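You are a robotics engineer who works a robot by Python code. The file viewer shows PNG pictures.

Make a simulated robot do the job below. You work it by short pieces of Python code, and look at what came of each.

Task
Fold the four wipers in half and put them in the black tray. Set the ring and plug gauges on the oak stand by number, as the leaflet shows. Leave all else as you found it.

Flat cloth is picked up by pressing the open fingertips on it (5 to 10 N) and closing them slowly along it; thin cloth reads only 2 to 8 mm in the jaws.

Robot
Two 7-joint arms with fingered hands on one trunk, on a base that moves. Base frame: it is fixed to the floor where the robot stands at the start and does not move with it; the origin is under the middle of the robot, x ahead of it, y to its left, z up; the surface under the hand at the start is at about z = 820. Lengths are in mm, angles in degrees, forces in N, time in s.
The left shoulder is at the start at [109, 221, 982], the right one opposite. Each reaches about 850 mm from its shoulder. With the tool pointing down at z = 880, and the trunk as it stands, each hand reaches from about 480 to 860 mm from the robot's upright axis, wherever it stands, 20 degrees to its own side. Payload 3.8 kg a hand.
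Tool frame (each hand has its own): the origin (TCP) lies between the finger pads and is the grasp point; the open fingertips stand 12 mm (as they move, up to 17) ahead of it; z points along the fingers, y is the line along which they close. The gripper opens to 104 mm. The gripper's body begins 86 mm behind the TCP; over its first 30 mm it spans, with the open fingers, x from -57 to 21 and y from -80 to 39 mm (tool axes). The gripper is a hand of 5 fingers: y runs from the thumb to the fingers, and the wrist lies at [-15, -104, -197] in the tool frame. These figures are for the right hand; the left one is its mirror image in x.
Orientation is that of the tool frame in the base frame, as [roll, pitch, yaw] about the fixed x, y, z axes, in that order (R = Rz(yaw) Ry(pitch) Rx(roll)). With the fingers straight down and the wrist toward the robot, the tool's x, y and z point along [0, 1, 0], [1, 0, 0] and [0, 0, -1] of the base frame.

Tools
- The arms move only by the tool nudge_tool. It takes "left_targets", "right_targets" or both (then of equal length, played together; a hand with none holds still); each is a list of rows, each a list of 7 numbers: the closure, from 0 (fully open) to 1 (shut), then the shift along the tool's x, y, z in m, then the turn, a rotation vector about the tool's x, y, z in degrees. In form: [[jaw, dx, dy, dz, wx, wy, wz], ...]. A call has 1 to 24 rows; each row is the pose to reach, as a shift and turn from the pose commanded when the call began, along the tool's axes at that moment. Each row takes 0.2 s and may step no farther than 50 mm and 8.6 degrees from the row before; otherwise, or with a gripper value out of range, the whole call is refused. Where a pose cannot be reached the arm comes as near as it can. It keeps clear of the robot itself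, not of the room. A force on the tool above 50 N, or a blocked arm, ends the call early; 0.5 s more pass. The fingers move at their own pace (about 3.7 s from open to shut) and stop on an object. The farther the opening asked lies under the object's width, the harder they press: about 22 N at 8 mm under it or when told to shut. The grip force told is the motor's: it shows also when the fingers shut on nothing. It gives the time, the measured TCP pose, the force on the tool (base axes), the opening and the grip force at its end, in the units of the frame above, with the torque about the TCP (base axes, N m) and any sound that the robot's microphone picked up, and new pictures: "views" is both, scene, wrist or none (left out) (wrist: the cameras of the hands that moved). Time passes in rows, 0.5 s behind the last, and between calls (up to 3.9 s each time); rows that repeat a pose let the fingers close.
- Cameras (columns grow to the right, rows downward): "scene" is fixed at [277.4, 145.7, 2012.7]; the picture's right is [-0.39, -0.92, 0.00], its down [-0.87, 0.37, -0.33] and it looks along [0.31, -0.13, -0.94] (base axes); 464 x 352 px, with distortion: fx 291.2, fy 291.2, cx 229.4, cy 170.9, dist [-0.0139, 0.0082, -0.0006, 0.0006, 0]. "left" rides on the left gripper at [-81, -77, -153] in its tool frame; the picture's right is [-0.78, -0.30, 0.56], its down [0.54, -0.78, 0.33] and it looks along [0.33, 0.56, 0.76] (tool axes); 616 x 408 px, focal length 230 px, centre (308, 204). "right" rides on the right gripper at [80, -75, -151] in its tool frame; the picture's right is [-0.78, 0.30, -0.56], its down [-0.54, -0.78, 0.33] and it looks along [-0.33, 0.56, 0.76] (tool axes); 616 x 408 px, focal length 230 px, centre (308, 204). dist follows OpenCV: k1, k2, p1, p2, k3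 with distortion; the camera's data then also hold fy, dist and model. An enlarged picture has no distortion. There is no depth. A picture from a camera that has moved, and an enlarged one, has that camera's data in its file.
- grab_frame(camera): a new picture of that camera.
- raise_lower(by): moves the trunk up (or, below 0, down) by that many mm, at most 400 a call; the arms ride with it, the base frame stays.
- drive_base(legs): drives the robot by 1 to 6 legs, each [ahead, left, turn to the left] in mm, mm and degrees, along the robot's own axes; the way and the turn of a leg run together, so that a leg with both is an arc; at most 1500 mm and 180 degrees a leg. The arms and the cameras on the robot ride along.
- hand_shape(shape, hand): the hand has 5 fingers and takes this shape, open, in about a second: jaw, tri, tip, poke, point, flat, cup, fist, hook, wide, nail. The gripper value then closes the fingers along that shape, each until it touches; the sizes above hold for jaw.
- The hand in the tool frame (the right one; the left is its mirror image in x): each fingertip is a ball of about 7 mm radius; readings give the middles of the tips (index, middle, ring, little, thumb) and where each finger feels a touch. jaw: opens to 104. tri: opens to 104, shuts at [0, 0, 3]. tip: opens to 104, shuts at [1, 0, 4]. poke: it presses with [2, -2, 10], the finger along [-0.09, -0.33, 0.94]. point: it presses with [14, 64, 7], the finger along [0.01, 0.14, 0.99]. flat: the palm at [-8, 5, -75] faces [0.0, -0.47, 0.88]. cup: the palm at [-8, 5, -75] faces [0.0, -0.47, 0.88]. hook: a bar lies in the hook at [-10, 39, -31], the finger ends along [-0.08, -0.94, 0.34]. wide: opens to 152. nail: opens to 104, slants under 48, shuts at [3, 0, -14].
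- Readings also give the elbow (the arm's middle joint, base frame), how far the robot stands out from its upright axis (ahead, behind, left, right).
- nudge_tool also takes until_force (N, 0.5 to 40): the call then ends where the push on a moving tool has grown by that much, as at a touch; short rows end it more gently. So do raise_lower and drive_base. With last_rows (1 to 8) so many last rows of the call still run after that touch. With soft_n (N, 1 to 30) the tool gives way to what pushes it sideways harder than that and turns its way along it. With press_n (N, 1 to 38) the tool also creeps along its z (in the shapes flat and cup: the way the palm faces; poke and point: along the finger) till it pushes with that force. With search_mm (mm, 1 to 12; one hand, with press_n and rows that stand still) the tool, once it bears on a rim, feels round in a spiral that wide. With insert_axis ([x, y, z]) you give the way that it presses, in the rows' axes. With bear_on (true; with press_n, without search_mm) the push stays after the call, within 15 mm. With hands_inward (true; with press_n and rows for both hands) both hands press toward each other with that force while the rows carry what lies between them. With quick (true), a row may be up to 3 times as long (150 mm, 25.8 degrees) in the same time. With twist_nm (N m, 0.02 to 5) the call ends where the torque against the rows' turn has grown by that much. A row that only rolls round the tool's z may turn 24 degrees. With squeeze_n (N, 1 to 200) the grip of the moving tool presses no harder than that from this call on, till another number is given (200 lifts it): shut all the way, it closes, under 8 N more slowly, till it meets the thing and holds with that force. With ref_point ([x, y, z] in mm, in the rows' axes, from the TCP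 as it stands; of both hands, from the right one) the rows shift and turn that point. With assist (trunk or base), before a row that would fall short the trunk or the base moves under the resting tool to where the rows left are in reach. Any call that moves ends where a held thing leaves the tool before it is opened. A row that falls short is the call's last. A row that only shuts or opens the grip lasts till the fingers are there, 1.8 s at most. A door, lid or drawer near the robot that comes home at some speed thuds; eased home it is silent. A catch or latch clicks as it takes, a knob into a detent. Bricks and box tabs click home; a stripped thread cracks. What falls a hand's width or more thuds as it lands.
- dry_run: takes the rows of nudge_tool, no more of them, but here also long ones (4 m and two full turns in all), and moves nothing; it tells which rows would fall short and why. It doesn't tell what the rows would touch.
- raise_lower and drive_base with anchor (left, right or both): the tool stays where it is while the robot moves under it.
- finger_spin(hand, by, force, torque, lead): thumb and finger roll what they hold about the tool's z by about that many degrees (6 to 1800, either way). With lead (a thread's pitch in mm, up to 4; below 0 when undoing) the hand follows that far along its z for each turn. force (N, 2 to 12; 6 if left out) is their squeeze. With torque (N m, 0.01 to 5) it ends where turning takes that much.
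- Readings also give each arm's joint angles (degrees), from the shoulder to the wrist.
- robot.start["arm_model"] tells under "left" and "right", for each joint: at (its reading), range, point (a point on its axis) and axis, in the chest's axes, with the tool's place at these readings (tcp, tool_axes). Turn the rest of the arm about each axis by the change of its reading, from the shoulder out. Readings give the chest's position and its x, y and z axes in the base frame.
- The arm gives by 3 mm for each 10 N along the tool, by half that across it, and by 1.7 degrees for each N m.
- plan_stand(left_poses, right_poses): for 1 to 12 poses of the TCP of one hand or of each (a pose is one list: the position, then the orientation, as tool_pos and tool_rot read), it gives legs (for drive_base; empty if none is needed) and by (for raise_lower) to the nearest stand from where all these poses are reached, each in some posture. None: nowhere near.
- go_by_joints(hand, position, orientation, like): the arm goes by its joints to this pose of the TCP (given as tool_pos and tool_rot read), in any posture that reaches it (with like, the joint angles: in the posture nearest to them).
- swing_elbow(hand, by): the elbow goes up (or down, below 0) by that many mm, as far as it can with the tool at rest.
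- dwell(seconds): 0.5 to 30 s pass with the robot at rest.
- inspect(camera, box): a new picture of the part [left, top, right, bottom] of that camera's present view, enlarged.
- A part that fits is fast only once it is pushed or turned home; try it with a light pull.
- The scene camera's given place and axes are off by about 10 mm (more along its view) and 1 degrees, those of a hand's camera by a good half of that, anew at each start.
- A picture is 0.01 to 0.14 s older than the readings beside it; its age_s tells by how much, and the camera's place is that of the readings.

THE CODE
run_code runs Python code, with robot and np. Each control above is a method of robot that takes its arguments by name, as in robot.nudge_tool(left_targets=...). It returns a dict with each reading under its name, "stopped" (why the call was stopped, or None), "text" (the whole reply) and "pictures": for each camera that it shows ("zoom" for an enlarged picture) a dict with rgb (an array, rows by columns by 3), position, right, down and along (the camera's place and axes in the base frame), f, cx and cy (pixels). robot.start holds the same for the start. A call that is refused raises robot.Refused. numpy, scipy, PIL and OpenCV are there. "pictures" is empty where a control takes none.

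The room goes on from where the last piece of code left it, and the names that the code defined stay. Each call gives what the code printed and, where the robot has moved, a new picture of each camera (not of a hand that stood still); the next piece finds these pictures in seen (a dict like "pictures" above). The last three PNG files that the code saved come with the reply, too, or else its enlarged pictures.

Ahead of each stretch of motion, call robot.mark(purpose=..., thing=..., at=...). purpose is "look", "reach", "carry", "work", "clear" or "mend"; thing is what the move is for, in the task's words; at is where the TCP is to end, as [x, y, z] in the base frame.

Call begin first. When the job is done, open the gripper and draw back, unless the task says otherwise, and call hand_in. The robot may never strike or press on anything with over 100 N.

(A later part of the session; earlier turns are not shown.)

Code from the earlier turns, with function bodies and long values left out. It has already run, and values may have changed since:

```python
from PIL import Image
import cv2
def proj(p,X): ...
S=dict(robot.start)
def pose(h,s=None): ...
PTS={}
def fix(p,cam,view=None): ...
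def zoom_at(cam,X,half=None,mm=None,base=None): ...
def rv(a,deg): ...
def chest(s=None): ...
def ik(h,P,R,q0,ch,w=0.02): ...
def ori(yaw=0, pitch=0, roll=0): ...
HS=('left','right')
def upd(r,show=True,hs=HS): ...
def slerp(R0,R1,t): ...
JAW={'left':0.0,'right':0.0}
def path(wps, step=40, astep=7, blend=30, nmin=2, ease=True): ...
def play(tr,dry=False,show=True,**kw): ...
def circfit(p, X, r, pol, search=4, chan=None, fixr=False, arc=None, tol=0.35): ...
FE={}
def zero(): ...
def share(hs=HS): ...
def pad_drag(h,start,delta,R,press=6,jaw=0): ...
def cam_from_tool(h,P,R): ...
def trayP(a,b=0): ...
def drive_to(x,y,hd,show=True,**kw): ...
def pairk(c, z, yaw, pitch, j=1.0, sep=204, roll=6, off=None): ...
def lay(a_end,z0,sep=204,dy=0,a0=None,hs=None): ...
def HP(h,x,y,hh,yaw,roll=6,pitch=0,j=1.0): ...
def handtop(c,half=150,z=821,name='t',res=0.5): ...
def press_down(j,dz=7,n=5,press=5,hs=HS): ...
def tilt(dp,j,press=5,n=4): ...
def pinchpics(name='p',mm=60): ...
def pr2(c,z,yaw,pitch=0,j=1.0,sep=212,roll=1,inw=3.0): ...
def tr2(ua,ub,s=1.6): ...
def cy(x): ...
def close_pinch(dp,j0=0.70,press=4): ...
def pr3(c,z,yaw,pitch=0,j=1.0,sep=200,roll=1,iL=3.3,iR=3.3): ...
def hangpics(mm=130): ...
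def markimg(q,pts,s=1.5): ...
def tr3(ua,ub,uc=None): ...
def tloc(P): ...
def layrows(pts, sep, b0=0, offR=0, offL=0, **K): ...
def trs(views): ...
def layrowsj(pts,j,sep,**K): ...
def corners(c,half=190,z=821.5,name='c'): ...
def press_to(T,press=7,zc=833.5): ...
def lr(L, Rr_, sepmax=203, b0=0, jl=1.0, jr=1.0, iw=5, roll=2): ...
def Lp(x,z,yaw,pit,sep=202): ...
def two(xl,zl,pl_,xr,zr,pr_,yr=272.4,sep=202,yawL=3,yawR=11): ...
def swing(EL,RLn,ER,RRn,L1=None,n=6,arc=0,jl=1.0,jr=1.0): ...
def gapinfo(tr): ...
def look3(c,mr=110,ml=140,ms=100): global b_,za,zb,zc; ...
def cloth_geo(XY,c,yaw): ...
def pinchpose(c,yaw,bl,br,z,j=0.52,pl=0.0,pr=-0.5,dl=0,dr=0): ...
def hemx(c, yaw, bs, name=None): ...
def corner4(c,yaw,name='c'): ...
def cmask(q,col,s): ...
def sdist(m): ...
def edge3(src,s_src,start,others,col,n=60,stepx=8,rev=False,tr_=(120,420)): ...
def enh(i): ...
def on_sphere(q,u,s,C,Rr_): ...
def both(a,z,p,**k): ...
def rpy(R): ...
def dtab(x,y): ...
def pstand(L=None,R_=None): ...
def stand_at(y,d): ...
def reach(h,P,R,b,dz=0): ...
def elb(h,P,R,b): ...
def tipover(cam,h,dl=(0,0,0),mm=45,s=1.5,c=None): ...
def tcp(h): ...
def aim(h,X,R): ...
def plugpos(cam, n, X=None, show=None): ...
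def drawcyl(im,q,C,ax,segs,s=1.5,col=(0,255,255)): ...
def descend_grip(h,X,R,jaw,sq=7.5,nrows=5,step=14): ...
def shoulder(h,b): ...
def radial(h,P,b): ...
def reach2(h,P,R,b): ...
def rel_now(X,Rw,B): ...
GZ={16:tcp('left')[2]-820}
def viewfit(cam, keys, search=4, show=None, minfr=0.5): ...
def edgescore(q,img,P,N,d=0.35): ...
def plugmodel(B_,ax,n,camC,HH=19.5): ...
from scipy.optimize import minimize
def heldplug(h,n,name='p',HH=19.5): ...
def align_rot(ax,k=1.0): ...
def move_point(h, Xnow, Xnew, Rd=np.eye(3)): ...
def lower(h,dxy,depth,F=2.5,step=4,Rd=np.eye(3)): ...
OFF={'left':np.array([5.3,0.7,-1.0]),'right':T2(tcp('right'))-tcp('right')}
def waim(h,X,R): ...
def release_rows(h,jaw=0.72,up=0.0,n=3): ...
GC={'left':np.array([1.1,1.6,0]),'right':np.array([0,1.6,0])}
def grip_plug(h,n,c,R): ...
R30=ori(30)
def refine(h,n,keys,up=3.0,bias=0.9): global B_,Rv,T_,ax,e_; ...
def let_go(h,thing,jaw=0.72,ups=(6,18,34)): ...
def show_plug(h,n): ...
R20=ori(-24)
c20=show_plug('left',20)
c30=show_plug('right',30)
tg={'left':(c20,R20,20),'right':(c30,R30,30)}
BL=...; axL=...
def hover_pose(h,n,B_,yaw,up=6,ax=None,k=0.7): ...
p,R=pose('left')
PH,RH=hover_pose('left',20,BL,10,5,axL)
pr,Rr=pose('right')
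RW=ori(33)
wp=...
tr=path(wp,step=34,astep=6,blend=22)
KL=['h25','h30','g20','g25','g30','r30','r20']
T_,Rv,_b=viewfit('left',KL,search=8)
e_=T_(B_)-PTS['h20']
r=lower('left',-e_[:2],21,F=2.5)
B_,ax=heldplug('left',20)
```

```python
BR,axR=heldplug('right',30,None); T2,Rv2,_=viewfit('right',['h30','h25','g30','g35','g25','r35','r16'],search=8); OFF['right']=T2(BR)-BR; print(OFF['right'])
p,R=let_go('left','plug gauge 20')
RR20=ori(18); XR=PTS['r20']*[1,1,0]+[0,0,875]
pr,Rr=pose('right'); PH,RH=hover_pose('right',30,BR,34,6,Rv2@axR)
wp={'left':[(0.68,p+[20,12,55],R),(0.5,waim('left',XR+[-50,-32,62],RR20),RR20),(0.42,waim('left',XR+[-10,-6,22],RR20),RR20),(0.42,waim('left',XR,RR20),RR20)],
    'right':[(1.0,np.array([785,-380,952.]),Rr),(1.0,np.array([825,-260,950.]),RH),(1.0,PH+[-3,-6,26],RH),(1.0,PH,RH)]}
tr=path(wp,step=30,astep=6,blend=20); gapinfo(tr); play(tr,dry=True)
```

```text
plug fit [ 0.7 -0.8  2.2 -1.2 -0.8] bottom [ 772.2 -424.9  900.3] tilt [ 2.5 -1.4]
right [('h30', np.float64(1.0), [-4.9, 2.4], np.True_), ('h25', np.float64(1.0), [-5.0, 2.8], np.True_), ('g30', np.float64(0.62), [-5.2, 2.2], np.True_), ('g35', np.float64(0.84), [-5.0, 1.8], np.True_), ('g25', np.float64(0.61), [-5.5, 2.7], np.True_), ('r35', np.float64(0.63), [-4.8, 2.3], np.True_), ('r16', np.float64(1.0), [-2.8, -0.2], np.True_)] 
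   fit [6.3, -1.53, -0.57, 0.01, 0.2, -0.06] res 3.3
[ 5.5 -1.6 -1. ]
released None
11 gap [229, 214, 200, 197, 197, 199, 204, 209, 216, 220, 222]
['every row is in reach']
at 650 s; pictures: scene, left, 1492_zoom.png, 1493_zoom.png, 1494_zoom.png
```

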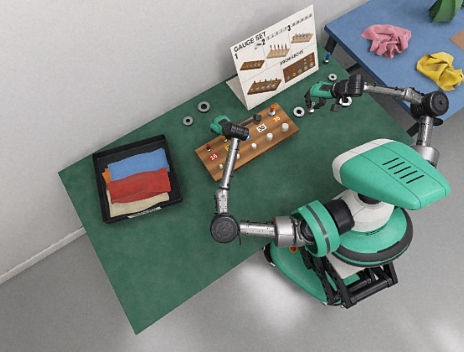

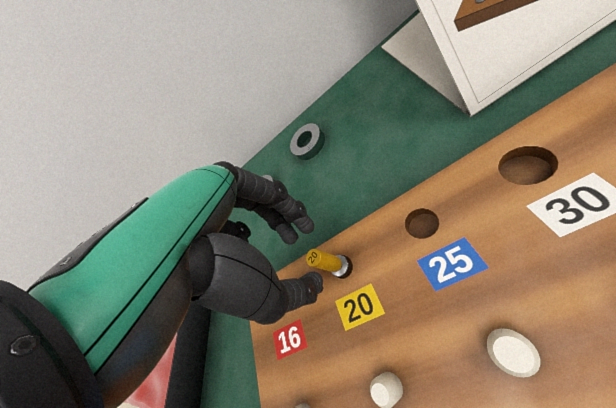

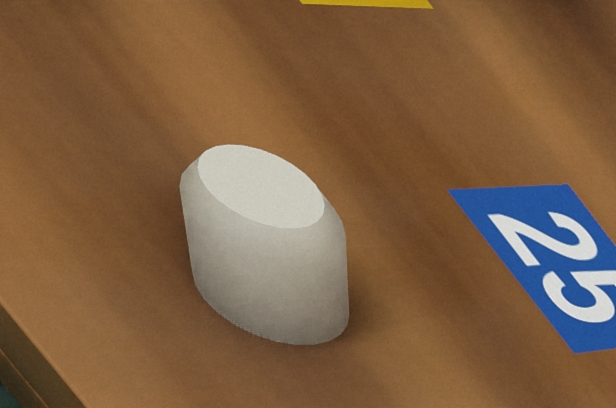

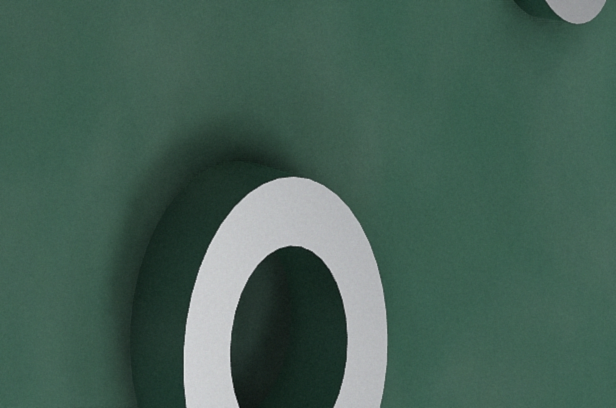

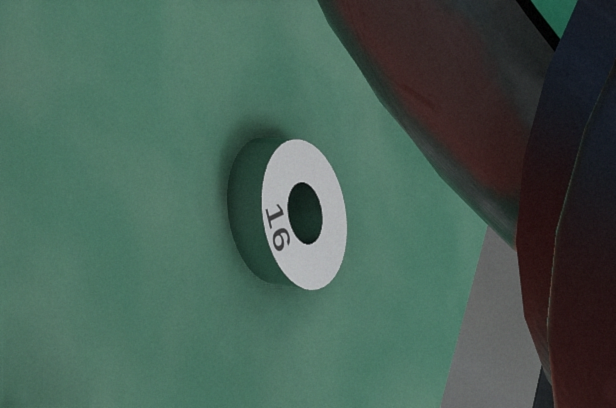

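```python
robot.mark(purpose='carry',thing='plug gauge 30',at=[851,-212,882])
r=play(tr)
KR=['h25','g20','g25','g30','g35','r30']
T_,Rv,_b=viewfit('right',KR,search=8); B_,ax=heldplug('right',30); e_=T_(B_)-PTS['h30']; print(e_,T_(B_)-B_)
```

```text
t 652.2 stopped: None base [214.2, -385.1, 0.4] chest z 998.3
  left [984.1, 68.7, 877.0] [-179.9, 0.2, 107.9] F [-0.3, 0.5, 0.0] w 62.1 g 0.2 q [114, 41, -74, 40, 68, -68, 16]
  right [839.6, -213.9, 900.3] [179.0, 2.1, 124.1] F [0.4, 0.3, -0.7] w 8.9 g 9.1 q [122, 0, -86, 68, 75, -68, 38]
   right_touch [[5.2, 4.8, 4.3], [-6.5, 6.9, 3.4], None, None, [-0.2, -6.1, 2.4]]
   left joints allow a turn about the tool's z of [20.0, -40.0]
   right joints allow a turn about the tool's z of [60.0, -60.0]
right [('h25', np.float64(0.96), [-4.5, 1.4], np.True_), ('g20', np.float64(0.64), [-5.7, 2.0], np.True_), ('g25', np.float64(1.0), [-5.2, 1.1], np.True_), ('g30', np.float64(0.73), [-4.9, 0.3], np.True_), ('r30', np.float64(1.0), [-3.4, 2.8], np.True_)] 
   fit [5.1, -0.44, -1.88, -0.07, -0.06, -0.14] res 0.3
plug fit [ 0.9 -1.   1.3 -0.7 -0.7] bottom [ 844.5 -210.   851.7] tilt [ 1.5 -0.8]
[-0.9  0.9  5.3] [ 5.3 -1.  -1.7]
at 652 s; pictures: scene, right, left, p.png
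```

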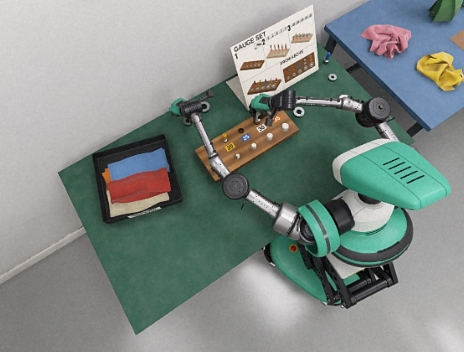

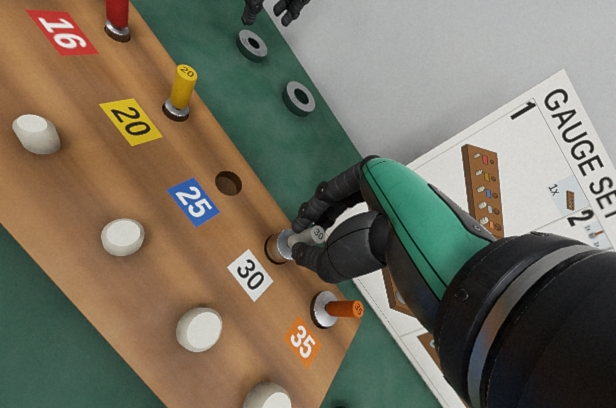

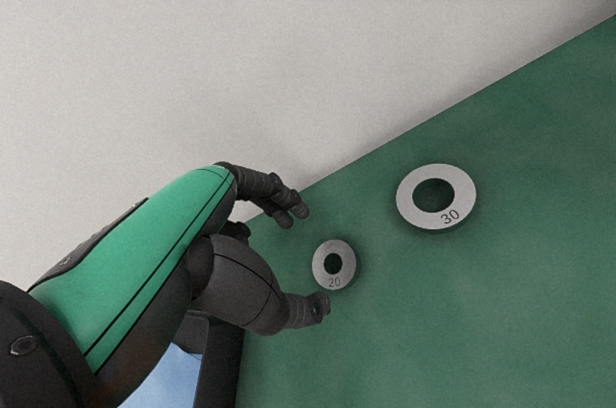

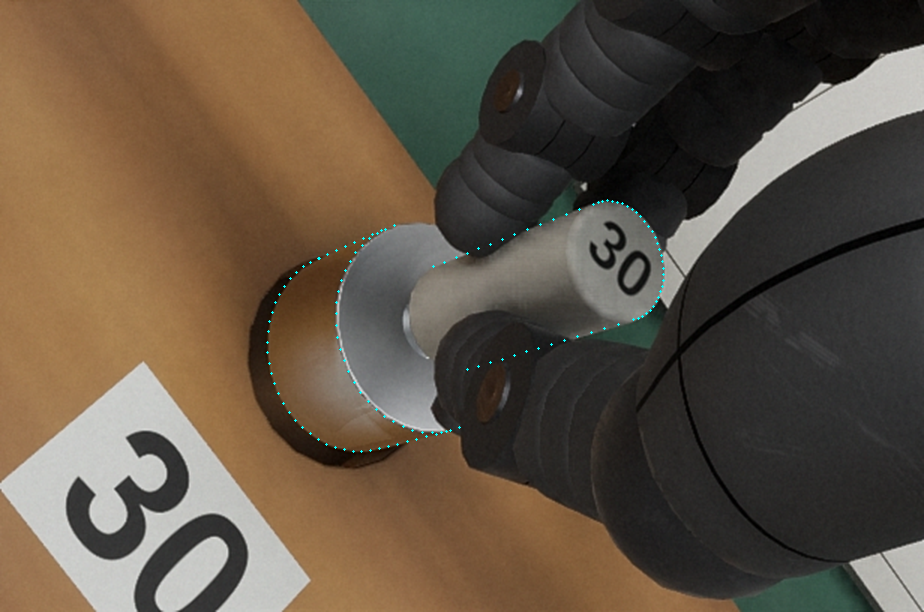

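```python
OFF['right']=T_(B_)-B_
r=lower('right',-e_[:2],23,F=2.8)
B_,ax=heldplug('right',30); print(B_+OFF['right']-PTS['h30'])
```

```text
t 654.4 stopped: stopped in row 7 (right hand): the force on the tool changed by as much as was asked; the commanded pose now lies on the row's line, as far along as the tool got base [214.2, -385.1, 0.4] chest z 996.1
  right [840.6, -214.4, 881.0] [179.0, 2.0, 124.0] F [0.4, 0.3, 0.3] w 9.2 g 8.9 q [122, 1, -88, 69, 75, -66, 39]
   right_touch [[4.9, 5.3, 4.2], [-6.0, 6.9, 3.5], None, None, [-0.6, -5.9, 1.8]]
   right joints allow a turn about the tool's z of [60.0, -60.0]
   stopped in row 7 (right hand) the force on the tool changed by as much as was asked; the commanded pose now lies on the row's line, as far along as the tool got
went [  1.   -0.5 -19.3] [[4.9, 5.3, 4.2], [-6.0, 6.9, 3.5], None, None, [-0.6, -5.9, 1.8]]
plug fit [ 1.3 -0.9  2.7 -0.8 -0.7] bottom [ 844.8 -210.3  832.4] tilt [ 3.1 -0.9]
[ -0.6   0.5 -14. ]
at 654 s; pictures: scene, right, p.png
```

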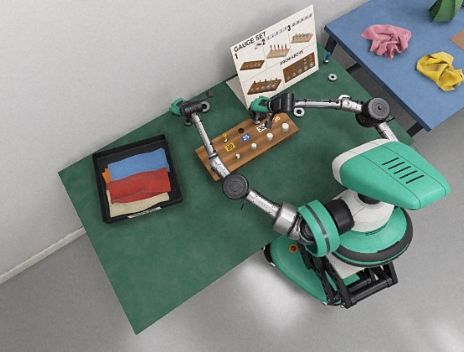

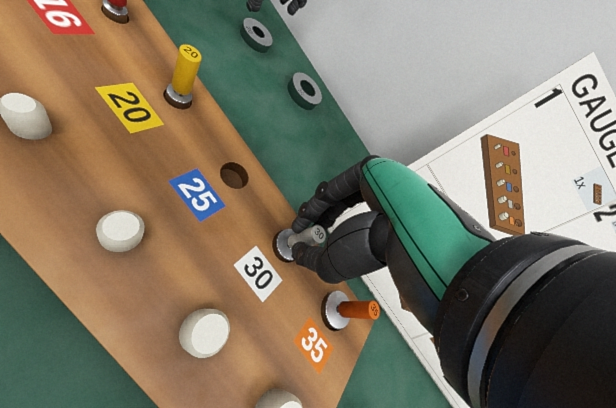

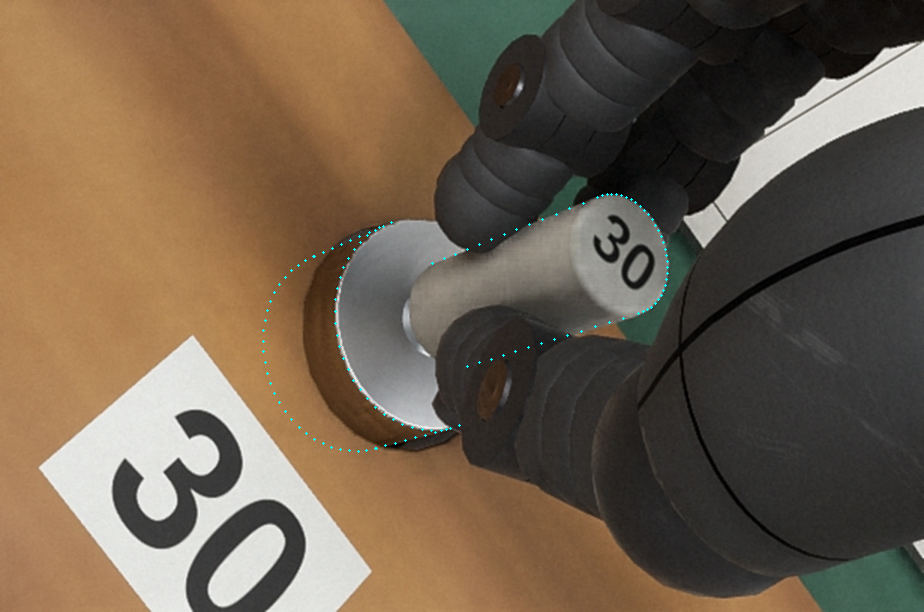

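```python
p,R=let_go('right','plug gauge 30')
R25=ori(-6); X=PTS['p25t']*[1,1,0]+[0,0,905]; OFF['right']=np.array([4.0,0.5,-1.2])
robot.mark(purpose='reach',thing='plug gauge 25',at=[1034,-676,867])
tr=path({'right':[(0.72,p+[0,-18,58],R),(0.72,np.array([905,-500,948.]),slerp(R,R25,0.6)),(0.72,waim('right',X+[-28,18,28],R25),R25),(0.72,waim('right',X,R25),R25)]},step=40,astep=6,blend=25); print(len(tr['right']))
play(tr,dry=True); r=play(tr); c25=show_plug('right',25)
```

```text
released None
16
['every row is in reach']
t 661.0 stopped: None base [214.2, -385.1, 0.4] chest z 996.4
  right [1021.9, -677.3, 908.4] [179.9, -0.2, 84.1] F [0.3, 0.4, 1.0] w 31.1 g 0.2 q [121, 28, -86, 38, 78, -67, 18]
   right joints allow a turn about the tool's z of [40.0, -20.0]
[1034.3 -676.2  883.3] 7.4 0.92 world [1038.3 -675.7  882.1] tcp [1028.6 -677.1  905.6]
at 661 s; pictures: scene, right, p.png
```

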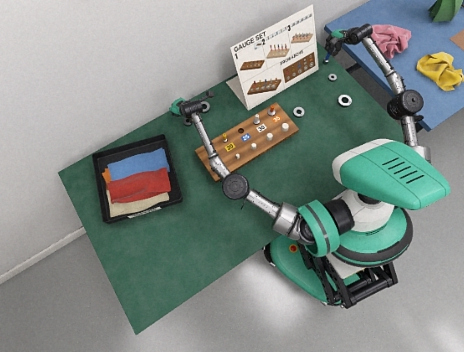

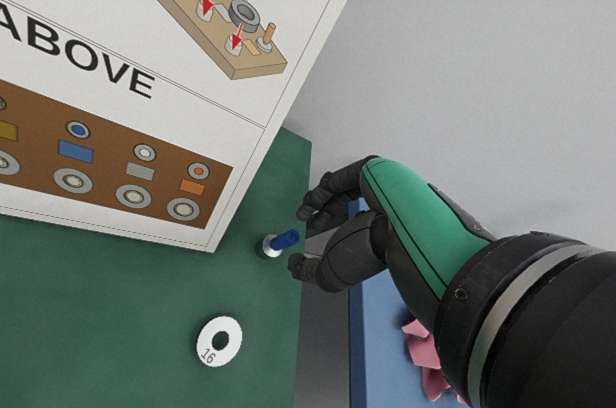

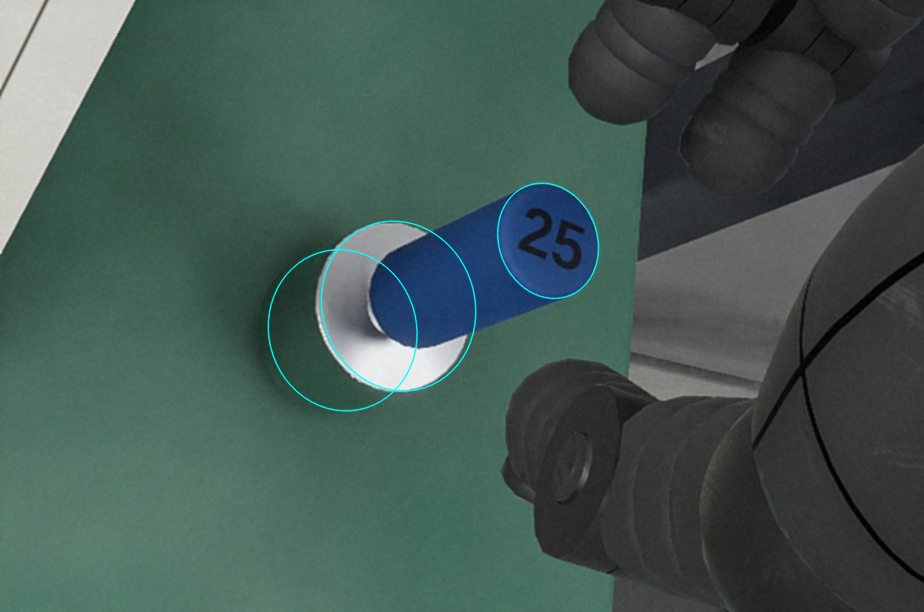

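```python
GC['right']=np.array([-1.2,0.3,0])
X=np.array([c25[0],c25[1],c25[2]-15.1])-R25@GC['right']; P=aim('right',X,R25)
tr=path({'right':[(0.76,P+[0,0,29],R25),(0.76,P,R25)]},step=13,astep=4,blend=4); tr={'right':[(0.76,P_,R_) for j,P_,R_ in tr['right']]}
r=play(tr,show=False,until_force=4); print(r['stopped'])
if not r['stopped']:
    r=upd(robot.nudge_tool(right_targets=[[1.0,0,0,0,0,0,0]]*5,squeeze_n=7.5),True,['right']); JAW['right']=1.0; GZ[25]=tcp('right')[2]-(c25[2]-62.1)
    BR,axR=heldplug('right',25,'p',HH=18.2)
```

```text
None
t 665.6 stopped: None base [214.2, -385.1, 0.4] chest z 996.4
  right [1028.2, -675.0, 870.5] [-179.9, 0.2, 84.0] F [0.8, 0.7, 0.9] w 8.9 g 5.1 q [117, 27, -86, 38, 76, -64, 19]
   left_mean force [-0.28, 0.8, -0.12]
   right_mean force [0.63, 0.55, 0.43]
   right_touch [[4.3, 3.9, 3.3], [-6.6, 5.3, 4.4], None, None, [-0.2, -6.9, 2.5]]
   right joints allow a turn about the tool's z of [40.0, -20.0]
plug fit [-1.  -2.3  0.1 -1.9  0.1] bottom [1033.8 -675.5  821.2] tilt [ 0.1 -2.2]
at 666 s; pictures: scene, right, p.png
```

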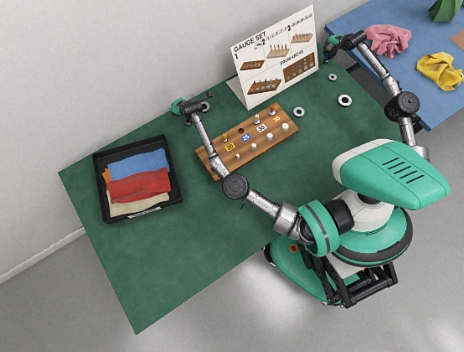

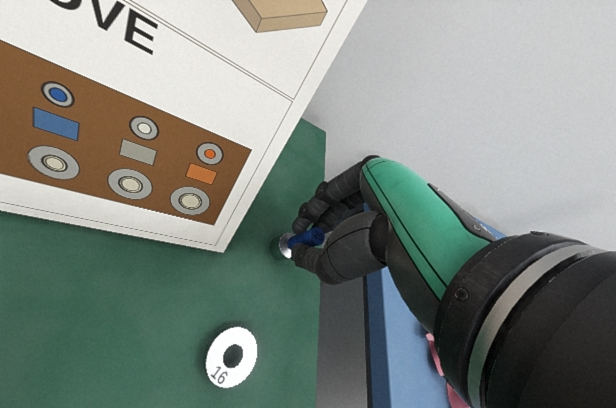

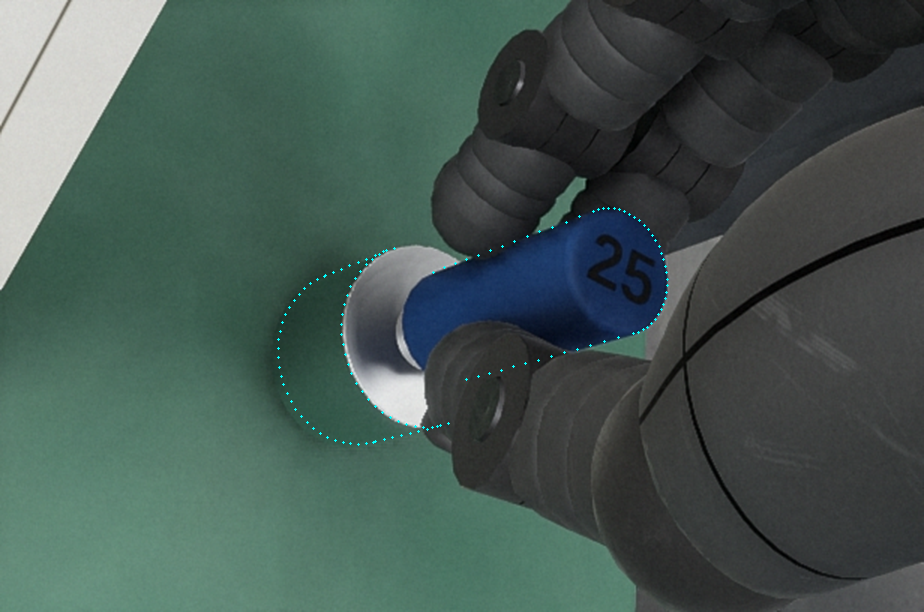

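```python
OFF['right']=np.array([5.3,-1.2,-1.7]); print(S['left_elbow'])
p,R=pose('right'); PH,RH=hover_pose('right',25,BR,40,6,axR)
wp={'right':[(1.0,p+[-12,0,50],R),(1.0,np.array([915,-560,955.]),slerp(R,RH,0.25)),(1.0,np.array([835,-215,962.]),slerp(R,RH,0.9)),(1.0,PH+[0,-8,48],RH),(1.0,PH,RH)]}
tr=path(wp,step=38,astep=6,blend=20); print(len(tr['right']),[(int(P[1]),int(P[2])) for j,P,R_ in tr['right']]); play(tr,dry=True)
print(ik('right',PH,RH,np.array([122,0,-86,68,75,-68,38.]),chest()))
```

```text
[560.0, 8.9, 1004.9]
21 [(-675, 882), (-674, 907), (-657, 925), (-631, 933), (-604, 941), (-578, 949), (-549, 954), (-514, 955), (-479, 956), (-444, 957), (-409, 958), (-374, 958), (-339, 959), (-304, 960), (-269, 960), (-234, 961), (-199, 959), (-164, 953), (-138, 938), (-132, 914), (-130, 901)]
['every row is in reach']
(array([122.2, -17.7, -83.6,  46.2,  78.4, -66.9,  27.1]), np.float64(0.009138441493629412), np.float64(0.003993987161729471))
at 666 s; pictures: scene
```

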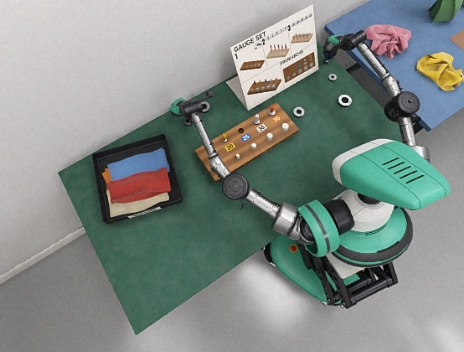

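```python
robot.mark(purpose='carry',thing='plug gauge 25',at=[835,-129,882])
r=play(tr,squeeze_n=9)
T_,Rv,_b=viewfit('right',['g16','g20','g25','g30','r30','r20'],search=8); B_,ax=heldplug('right',25,HH=18.2); e_=T_(B_)-PTS['h25']; print(e_,T_(B_)-B_)
q=fix(zoom_at('right',PTS['h25']-(T_(B_)-B_),mm=26),'right'); im=markimg(q,{}); drawcyl(im,q,PTS['h25']-(T_(B_)-B_),[0,0,1],[(0,13.75)]); Image.fromarray(im).save('s.png')
```

```text
t 670.2 stopped: None base [214.2, -385.1, 0.4] chest z 996.5
  right [825.9, -129.7, 902.8] [179.7, 1.6, 129.7] F [0.4, 0.5, -0.5] w 7.8 g 8.6 q [124, -18, -87, 46, 83, -65, 28]
   right_touch [[5.6, 4.5, 4.1], [-5.9, 5.8, 3.2], None, None, [0.2, -6.9, 3.1]]
   right joints allow a turn about the tool's z of [20.0, -30.0]
right [('g16', np.float64(0.67), [-6.4, 2.2], np.True_), ('g20', np.float64(0.94), [-5.8, 1.4], np.True_), ('g25', np.float64(0.88), [-5.5, 0.9], np.True_), ('r30', np.float64(1.0), [-5.1, 2.1], np.True_), ('r20', np.float64(0.9), [-5.2, 2.5], np.True_)] 
   fit [5.33, -0.79, -1.53, -0.06, -0.16, -0.14] res 0.6
plug fit [ 1.8 -1.7  1.5  1.5  1.4] bottom [ 831.  -127.8  852.1] tilt [1.7 1.7]
[ 1.7 -0.2  6.3] [ 5.9 -1.3 -1.2]
at 670 s; pictures: scene, right, p.png, s.png
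```

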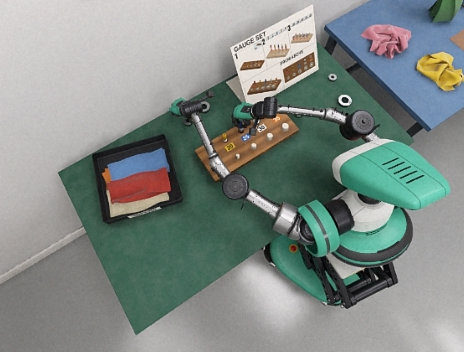

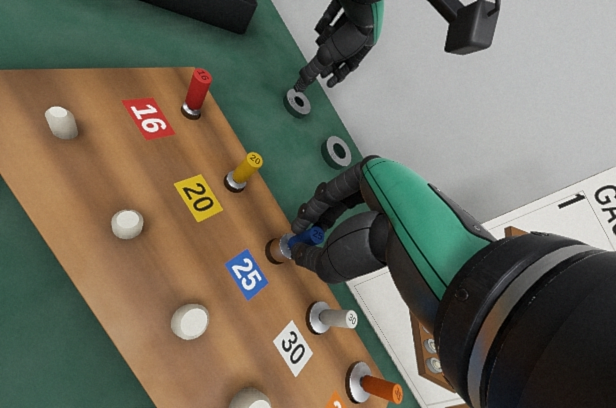

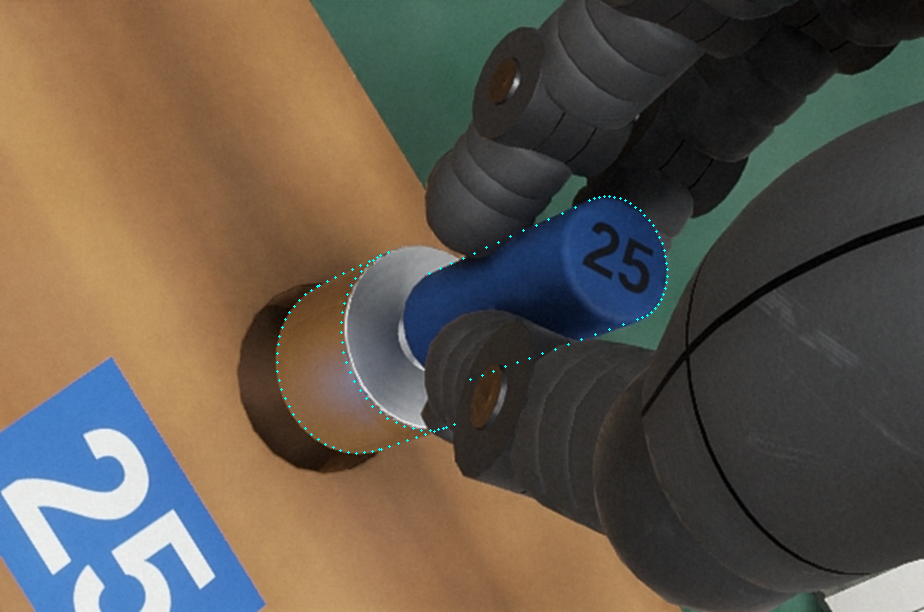

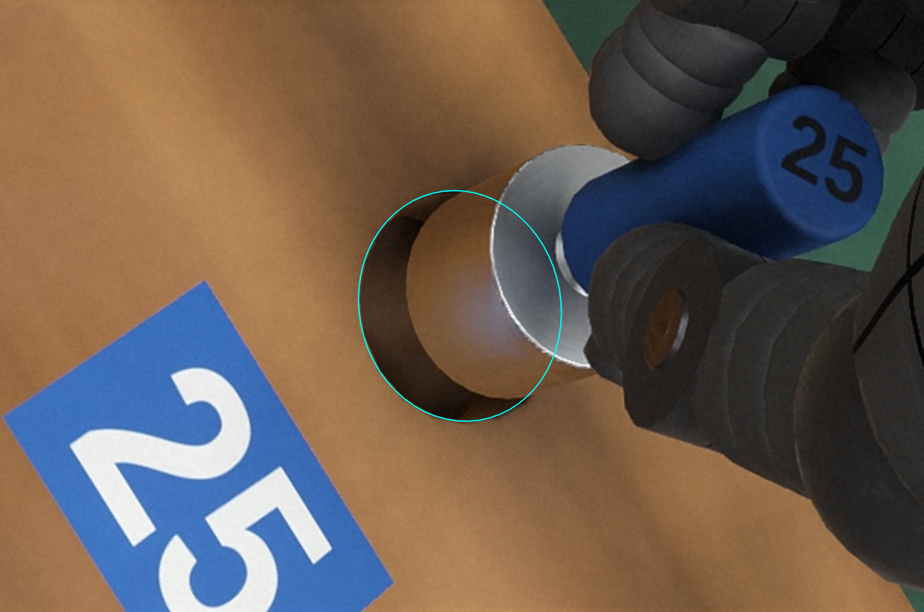

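```python
B_,ax=heldplug('right',25,HH=19.7); e_=T_(B_)-PTS['h25']; print(e_)
```

```text
plug fit [ 0.1 -1.6  0.8  1.4 -0.1] bottom [ 829.9 -127.7  853.7] tilt [0.9 1.6]
[ 0.6 -0.   7.8]
at 670 s; pictures: p.png
```

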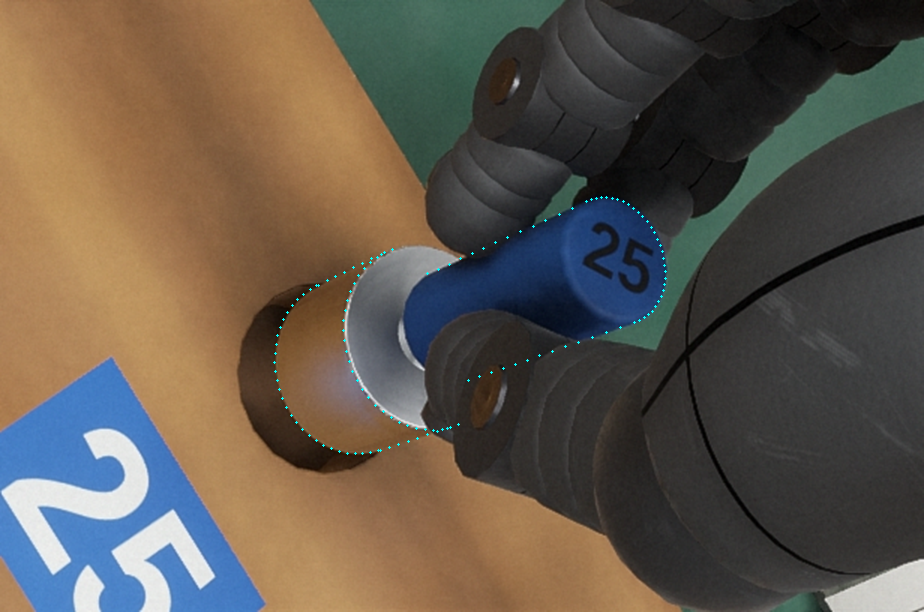

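```python
OFF['right']=T_(B_)-B_
r=lower('right',[-0.9,0.05],25,F=2.8)
B_,ax=heldplug('right',25); print(B_+OFF['right']-PTS['h25'])
```

```text
t 672.5 stopped: stopped in row 8 (right hand): the force on the tool changed by as much as was asked; the commanded pose now lies on the row's line, as far along as the tool got base [214.2, -385.1, 0.4] chest z 996.5
  right [825.7, -130.0, 881.7] [179.7, 1.5, 129.7] F [0.2, 0.3, -0.2] w 9.2 g 9.0 q [122, -17, -88, 48, 81, -64, 29]
   right_touch [[5.4, 3.6, 3.2], [-6.0, 6.6, 3.2], None, None, [-0.2, -7.2, 1.9]]
   right joints allow a turn about the tool's z of [20.0, -30.0]
   stopped in row 8 (right hand) the force on the tool changed by as much as was asked; the commanded pose now lies on the row's line, as far along as the tool got
went [ -0.2  -0.3 -21.1] [[5.4, 3.6, 3.2], [-6.0, 6.6, 3.2], None, None, [-0.2, -7.2, 1.9]]
plug fit [ 0.1 -1.8  1.8  1.  -0.3] bottom [ 828.9 -127.8  832.8] tilt [2.1 1.2]
[ -0.4  -0.2 -13.1]
at 673 s; pictures: scene, right, p.png
```

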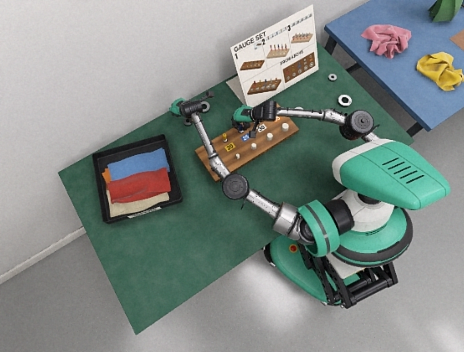

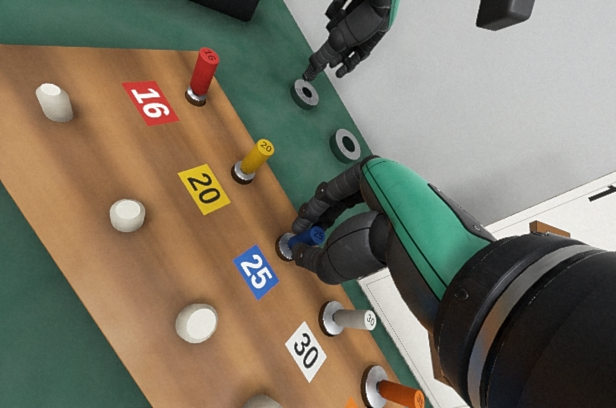

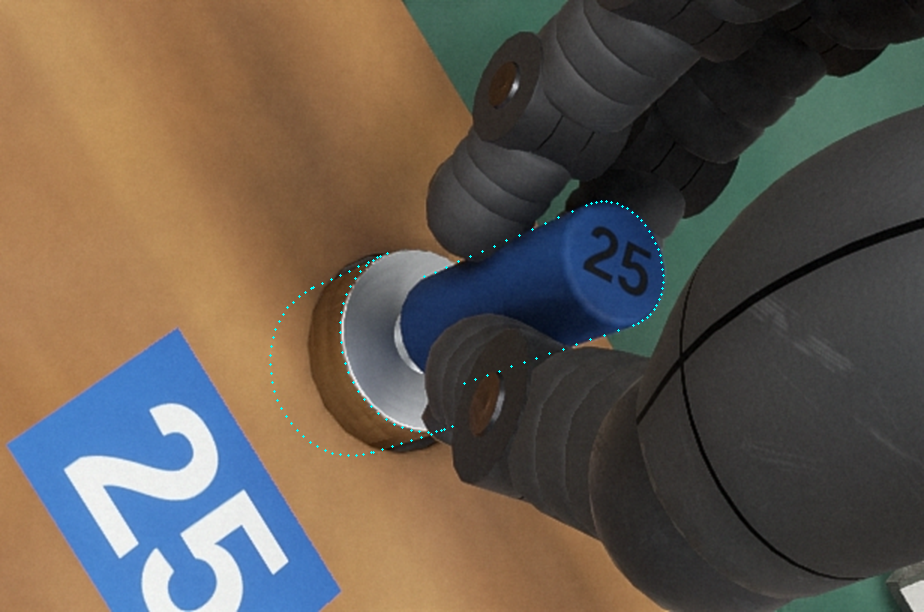

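```python
p,R=let_go('right','plug gauge 25')
RR25=ori(20); X=PTS['r25']*[1,1,0]+[0,0,875]; OFF['right']=np.array([5.0,-0.5,-1.2])
robot.mark(purpose='reach',thing='ring gauge 25',at=[828,-419,832])
tr=path({'right':[(0.7,p+[-10,-18,52],R),(0.5,np.array([800,-340,935.]),slerp(R,RR25,0.7)),(0.37,waim('right',X+[-4,8,26],RR25),RR25),(0.37,waim('right',X,RR25),RR25)]},step=38,astep=6,blend=22); print(len(tr['right']))
r=play(tr)
def ringpos(h,n,name='p',z=None):
    k='r%d'%n; X=PTS[k]-OFF[h]
    if z is not None: X[2]=z
    q=fix(zoom_at(h,X,mm=FE[k]['r']+16),h); c,rr,fr,rms=circfit(q,X,FE[k]['r'],-1,7,None,tol=0.45); c2,r2,f2,_=circfit(q,c,n/2,1,2,None,tol=0.45)
    print(k,c.round(1),'r',round(rr,2),round(fr,2),'bore',(c2-c).round(1),round(r2,2),round(f2,2),'world',(c+OFF[h]).round(1),'tcp',tcp(h).round(1))
    H=PTS[k][2]-819.9
    Image.fromarray(drawcyl(np.clip(markimg(q,{})*1.5,0,255).astype(np.uint8),q,c,[0,0,1],[(0,rr),(0,r2),(-H,rr)])).save(name+'.png'); return c,rr
cL,rL=ringpos('left',20,'p'); cR,rR=ringpos('right',25,'s'); print({k:round(float(FE[k]['r']),2) for k in FE})
```

```text
released None
11
t 677.9 stopped: None base [214.2, -385.1, 0.4] chest z 997.6
  right [817.9, -421.2, 879.5] [180.0, 0.4, 110.1] F [0.4, 0.5, 0.2] w 64.3 g 0.0 q [124, 38, -91, 104, 74, -70, 51]
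   right joints allow a turn about the tool's z of [140.0, -130.0]
r20 [979.1  68.3 830.7] r 22.53 1.0 bore [ 0. -0.  0.] 9.88 1.0 world [983.6  68.8 829.4] tcp [980.9  69.7 876. ]
r25 [ 824.1 -418.2  831.6] r 25.17 1.0 bore [-0.  0.  0.] 12.44 1.0 world [ 829.1 -418.7  830.4] tcp [ 823.8 -418.1  876.7]
{'h16': 9.24, 'r16': 19.03, 'h20': 11.27, 'r20': 22.62, 'h25': 13.79, 'r25': 25.14, 'h30': 16.31, 'r30': 27.67, 'h35': 18.77, 'r35': 30.26, 'g16': 4.3, 'g20': 6.44, 'g25': 8.84, 'g30': 11.21, 'g35': 13.65, 'p16t': 7.5, 'p20t': 7.5, 'p25t': 7.5, 'p30t': 7.5, 'p35t': 7.5}
at 678 s; pictures: scene, right, p.png, s.png
```

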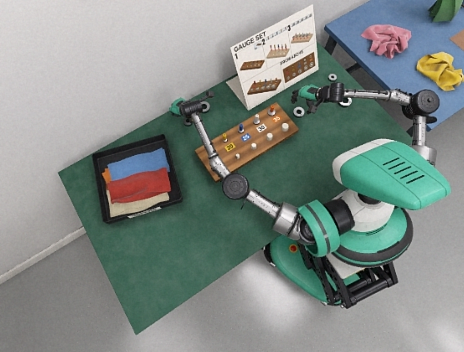

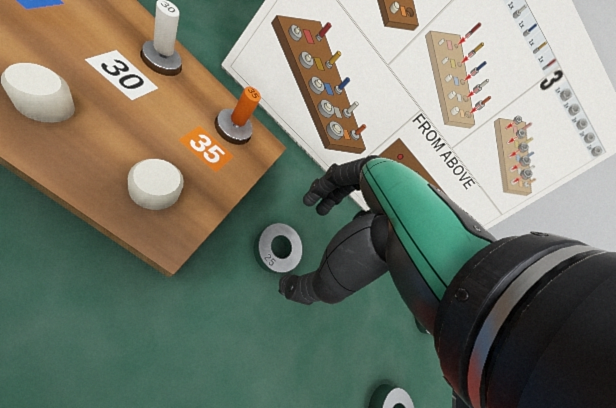

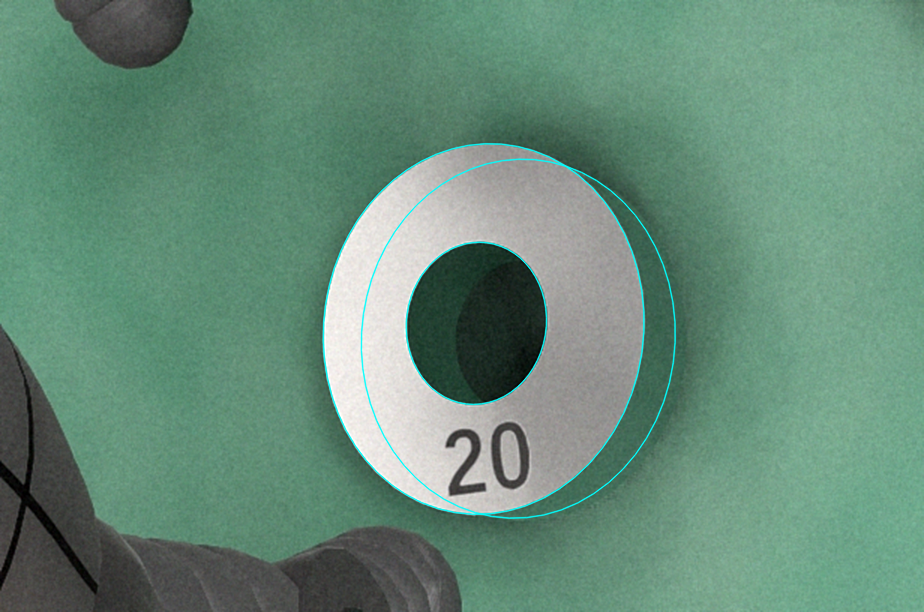

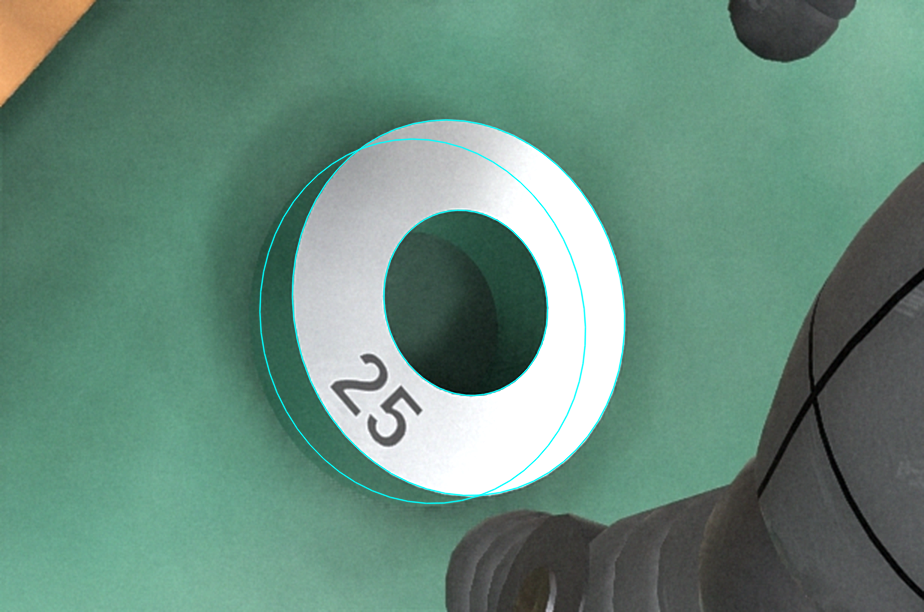

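```python
def ring_targets(h,c,R,ztab=816.8):
    X=np.array([c[0],c[1],ztab-OFF[h][2]+12.3])-R@[GC[h][0],0.7,0]; return aim(h,X,R)
def grip_rings(tg,sq=7.5):
    wp={}
    for h,(c,R,n,j) in tg.items():
        P=ring_targets(h,c,R); wp[h]=[(j,P+[0,0,26],R),(j,P,R)]
    tr=path(wp,step=12,astep=4,blend=5); tr={h:[(tg[h][3],P,R) for j,P,R in tr[h]] for h in tg}
    r=play(tr,show=False,until_force=3.5); print('descent',r['stopped'],[pose(h)[0] for h in tg])
    if r['stopped']: return r
    r=upd(robot.nudge_tool(**{h+'_targets':[[1.0,0,0,0,0,0,0]]*6 for h in tg},squeeze_n=sq),True,list(tg))
    for h in tg: JAW[h]=1.0; RZ[tg[h][2]]=tg[h][0][2]-tcp(h)[2]; print(h,np.array(S[h+'_fingertips'])[[0,1,4]].tolist())
    return r
RZ={}
robot.mark(purpose='reach',thing='ring gauges 20 and 25',at=[828,-419,832])
r=grip_rings({'left':(cL,RR20,20,0.44),'right':(cR,RR25,25,0.39)}); pinchpics(mm=45)
```

```text
descent None [array([982.4,  65.3, 831.3]), array([ 816.9, -419.8,  832.9])]
t 682.9 stopped: None base [214.2, -385.1, 0.4] chest z 997.6
  left [982.3, 65.4, 831.3] [180.0, 0.1, 107.9] F [-0.2, 0.5, -0.2] w 38.3 g 7.5 q [108, 44, -74, 46, 67, -64, 20]
  right [817.1, -419.8, 833.2] [-179.9, -0.4, 110.1] F [1.3, 0.5, 0.2] w 42.9 g 7.7 q [119, 39, -93, 106, 69, -67, 53]
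   left_mean force [-0.04, 0.67, 0.13]
   left_touch [[-5.6, 21.0, 4.1], [5.7, 22.7, 4.0], None, None, [0.0, -22.6, 3.2]]
   right_mean force [1.02, 0.5, 0.22]
   right_touch [[6.5, 22.5, 3.5], [-7.8, 24.4, 3.8], None, None, [0.2, -23.8, 2.3]]
   left joints allow a turn about the tool's z of [30.0, -50.0]
   right joints allow a turn about the tool's z of [150.0, -140.0]
left [[-8.6, 26.0, 4.5], [9.2, 26.5, 4.2], [0.2, -27.2, 3.7]]
right [[8.8, 28.5, 4.0], [-8.4, 28.9, 4.2], [-0.1, -28.8, 3.1]]
at 683 s; pictures: scene, right, left, p.png
```

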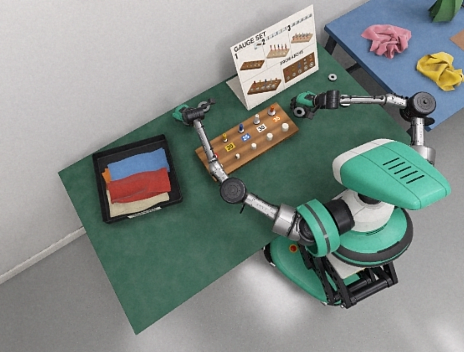

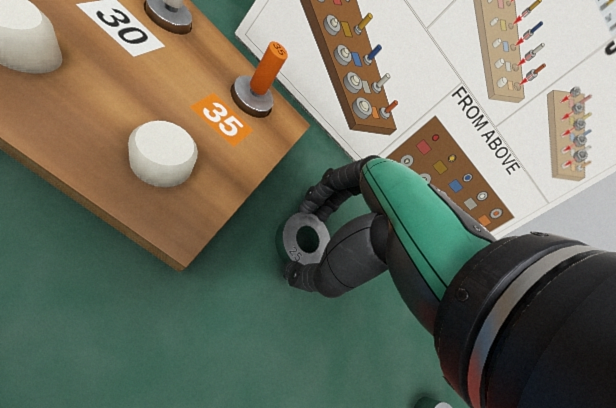

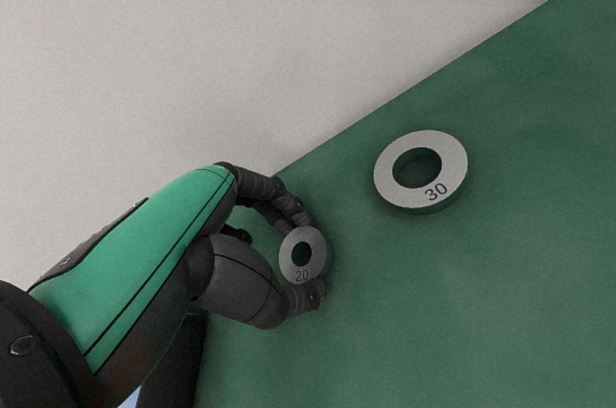

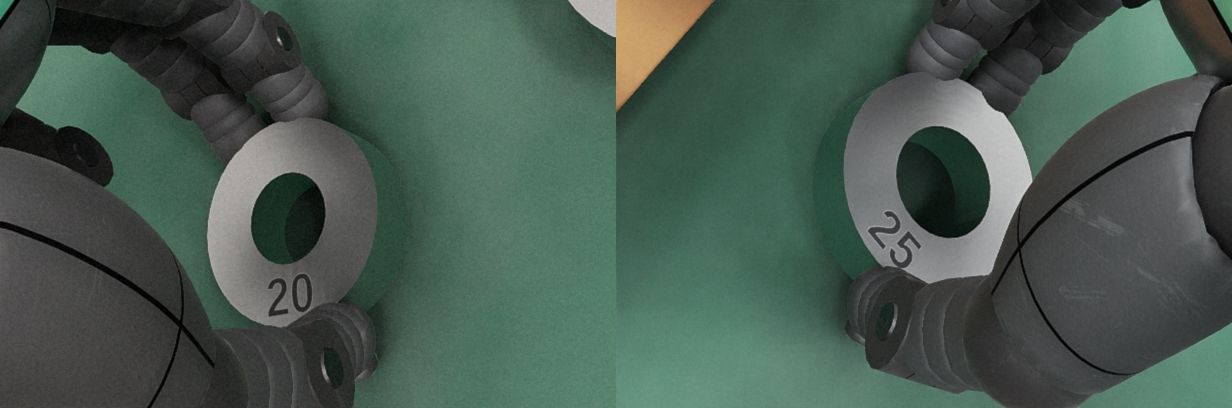

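```python
RO={20:22.55,25:25.15,30:27.65,35:30.2,16:19.0}
def heldring(h,n,name='p',H=13.5):
    G_=tcp(h); z0=G_[2]+RZ[n]; q=fix(zoom_at(h,[G_[0],G_[1],z0-6],mm=RO[n]+16),h); img=cv2.GaussianBlur(q['rgb'].astype(np.float32),(0,0),1.0)
    th=np.linspace(0,2*np.pi,80,endpoint=False)
    def geo(x):
        a=np.array([x[3],x[4],30.]); a/=np.linalg.norm(a); u=np.cross(a,[0,1,0]); u/=np.linalg.norm(u); v=np.cross(a,u); D=np.cos(th)[:,None]*u+np.sin(th)[:,None]*v
        C=np.array([G_[0]+x[0],G_[1]+x[1],z0+x[2]]); return C,a,np.vstack([C+D*RO[n],C+D*(n/2-0.1)]),np.vstack([D,D])
    def cost(x):
        C,a,P,N=geo(x); return -edgescore(q,img,P,N,0.3).mean()+0.04*x[2]**2
    c0=[np.array([a,b,0,0,0.]) for a in np.arange(-5,5.1,0.5) for b in np.arange(-5,5.1,0.5)]; c0.sort(key=cost)
    s=min((minimize(cost,x,method='Nelder-Mead',options=dict(initial_simplex=np.vstack([x,x+np.eye(5)*0.5]),maxfev=700)) for x in c0[:4]),key=lambda s:s.fun)
    C,a,P,N=geo(s.x); im=markimg(q,{})
    for u in proj(q,P)*1.5+0.25: cv2.circle(im,(int(u[0]),int(u[1])),1,(0,255,255),-1)
    if name: Image.fromarray(im).save(name+'.png')
    print('ring fit',s.x.round(2),'top',C.round(1),'tilt',np.degrees(a[:2]).round(1)); return C-a*H,a
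def peg_pose(h,n,B_,yaw,up=5,ax=None,k=0.8):
    p,R=pose(h); y0=np.degrees(np.arctan2(R[1,1],R[0,1])); Rd=rv([0,0,1],yaw-y0)
    if ax is not None: Rd=Rd@align_rot(ax,k)
    return move_point(h,B_,PTS['g%d'%n]+[0,0,up]-OFF[h],Rd)
BL,aL=heldring('left',20,None); BR,aR=heldring('right',25,None); OFF['left']=np.array([4.6,0.5,-1.2])
p,R=pose('left'); PH,RH=peg_pose('left',20,BL,11,6); pr,Rr=pose('right')
wp={'left':[(1.0,p+[-10,-6,70],R),(1.0,np.array([900,15,928.]),R),(1.0,np.array([760,-48,928.]),RH),(1.0,PH+[2,1,18],RH),(1.0,PH,RH)],
    'right':[(1.0,pr+[-2,0,35],Rr),(1.0,pr+[-10,0,62],Rr),(1.0,pr+[-40,4,85],ori(25)),(1.0,pr+[-52,8,88],ori(27)),(1.0,pr+[-55,10,88],ori(28))]}
tr=path(wp,step=32,astep=6,blend=18); gapinfo(tr); print([(int(P[0]),int(P[2])) for j,P,R_ in tr['left']]); play(tr,dry=True)
robot.mark(purpose='carry',thing='ring gauge 20',at=[724,-64,858])
r=play(tr,squeeze_n=11)
T_,Rv,_b=viewfit('left',['g25','g30','g16'],search=8); B_,ax=heldring('left',20); e_=T_(B_)-PTS['g20']; print(e_,T_(B_)-B_)
```

```text
ring fit [ 0.1  1.4  0.1  0.3 -0.1] top [979.2  68.2 830.8] tilt [ 0.6 -0.2]
ring fit [-0.3 -2.   0.6  0.  -0. ] top [ 822.7 -418.7  832.2] tilt [ 0. -0.]
14 gap [356, 353, 348, 329, 305, 281, 261, 242, 224, 208, 194, 180, 173, 174]
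[(980, 841), (977, 864), (971, 893), (952, 908), (927, 917), (901, 926), (874, 928), (845, 928), (817, 928), (789, 928), (762, 926), (737, 914), (724, 899), (722, 889)]
['every row is in reach']
t 686.2 stopped: None base [214.2, -385.1, 0.4] chest z 997.4
  left [722.1, -68.4, 889.8] [179.8, 0.1, 101.3] F [-0.7, 0.9, -1.1] w 36.2 g 10.5 q [109, 86, -69, 129, 72, -83, 54]
  right [761.8, -409.8, 921.5] [-179.9, 0.2, 117.7] F [0.4, 0.5, -1.4] w 41.3 g 10.9 q [127, 41, -85, 112, 81, -74, 48]
   left_touch [[-6.4, 20.9, 4.0], [6.5, 21.0, 4.5], None, None, [-0.7, -21.8, 3.1]]
   right_touch [[7.3, 23.0, 3.6], [-7.6, 23.3, 3.5], None, None, [0.0, -23.8, 3.7]]
   left joints allow a turn about the tool's z of [210.0, -130.0]
   right joints allow a turn about the tool's z of [150.0, -140.0]
left [('g25', np.float64(0.67), [-3.5, -0.2], np.True_), ('g30', np.float64(0.77), [-3.6, -0.3], np.True_), ('g16', np.float64(0.52), [4.8, -6.2], np.False_)] 
   fit [3.23, 0.19, -0.1, 0.0, -0.09, 0.06] res 0.2
ring fit [ 0.   1.3 -0.5  0.5 -0.6] top [719.1 -65.3 888.7] tilt [ 0.9 -1.1]
[-2.  -0.7  6.8] [ 3.4  0.2 -0. ]
at 686 s; pictures: scene, right, left, p.png
```

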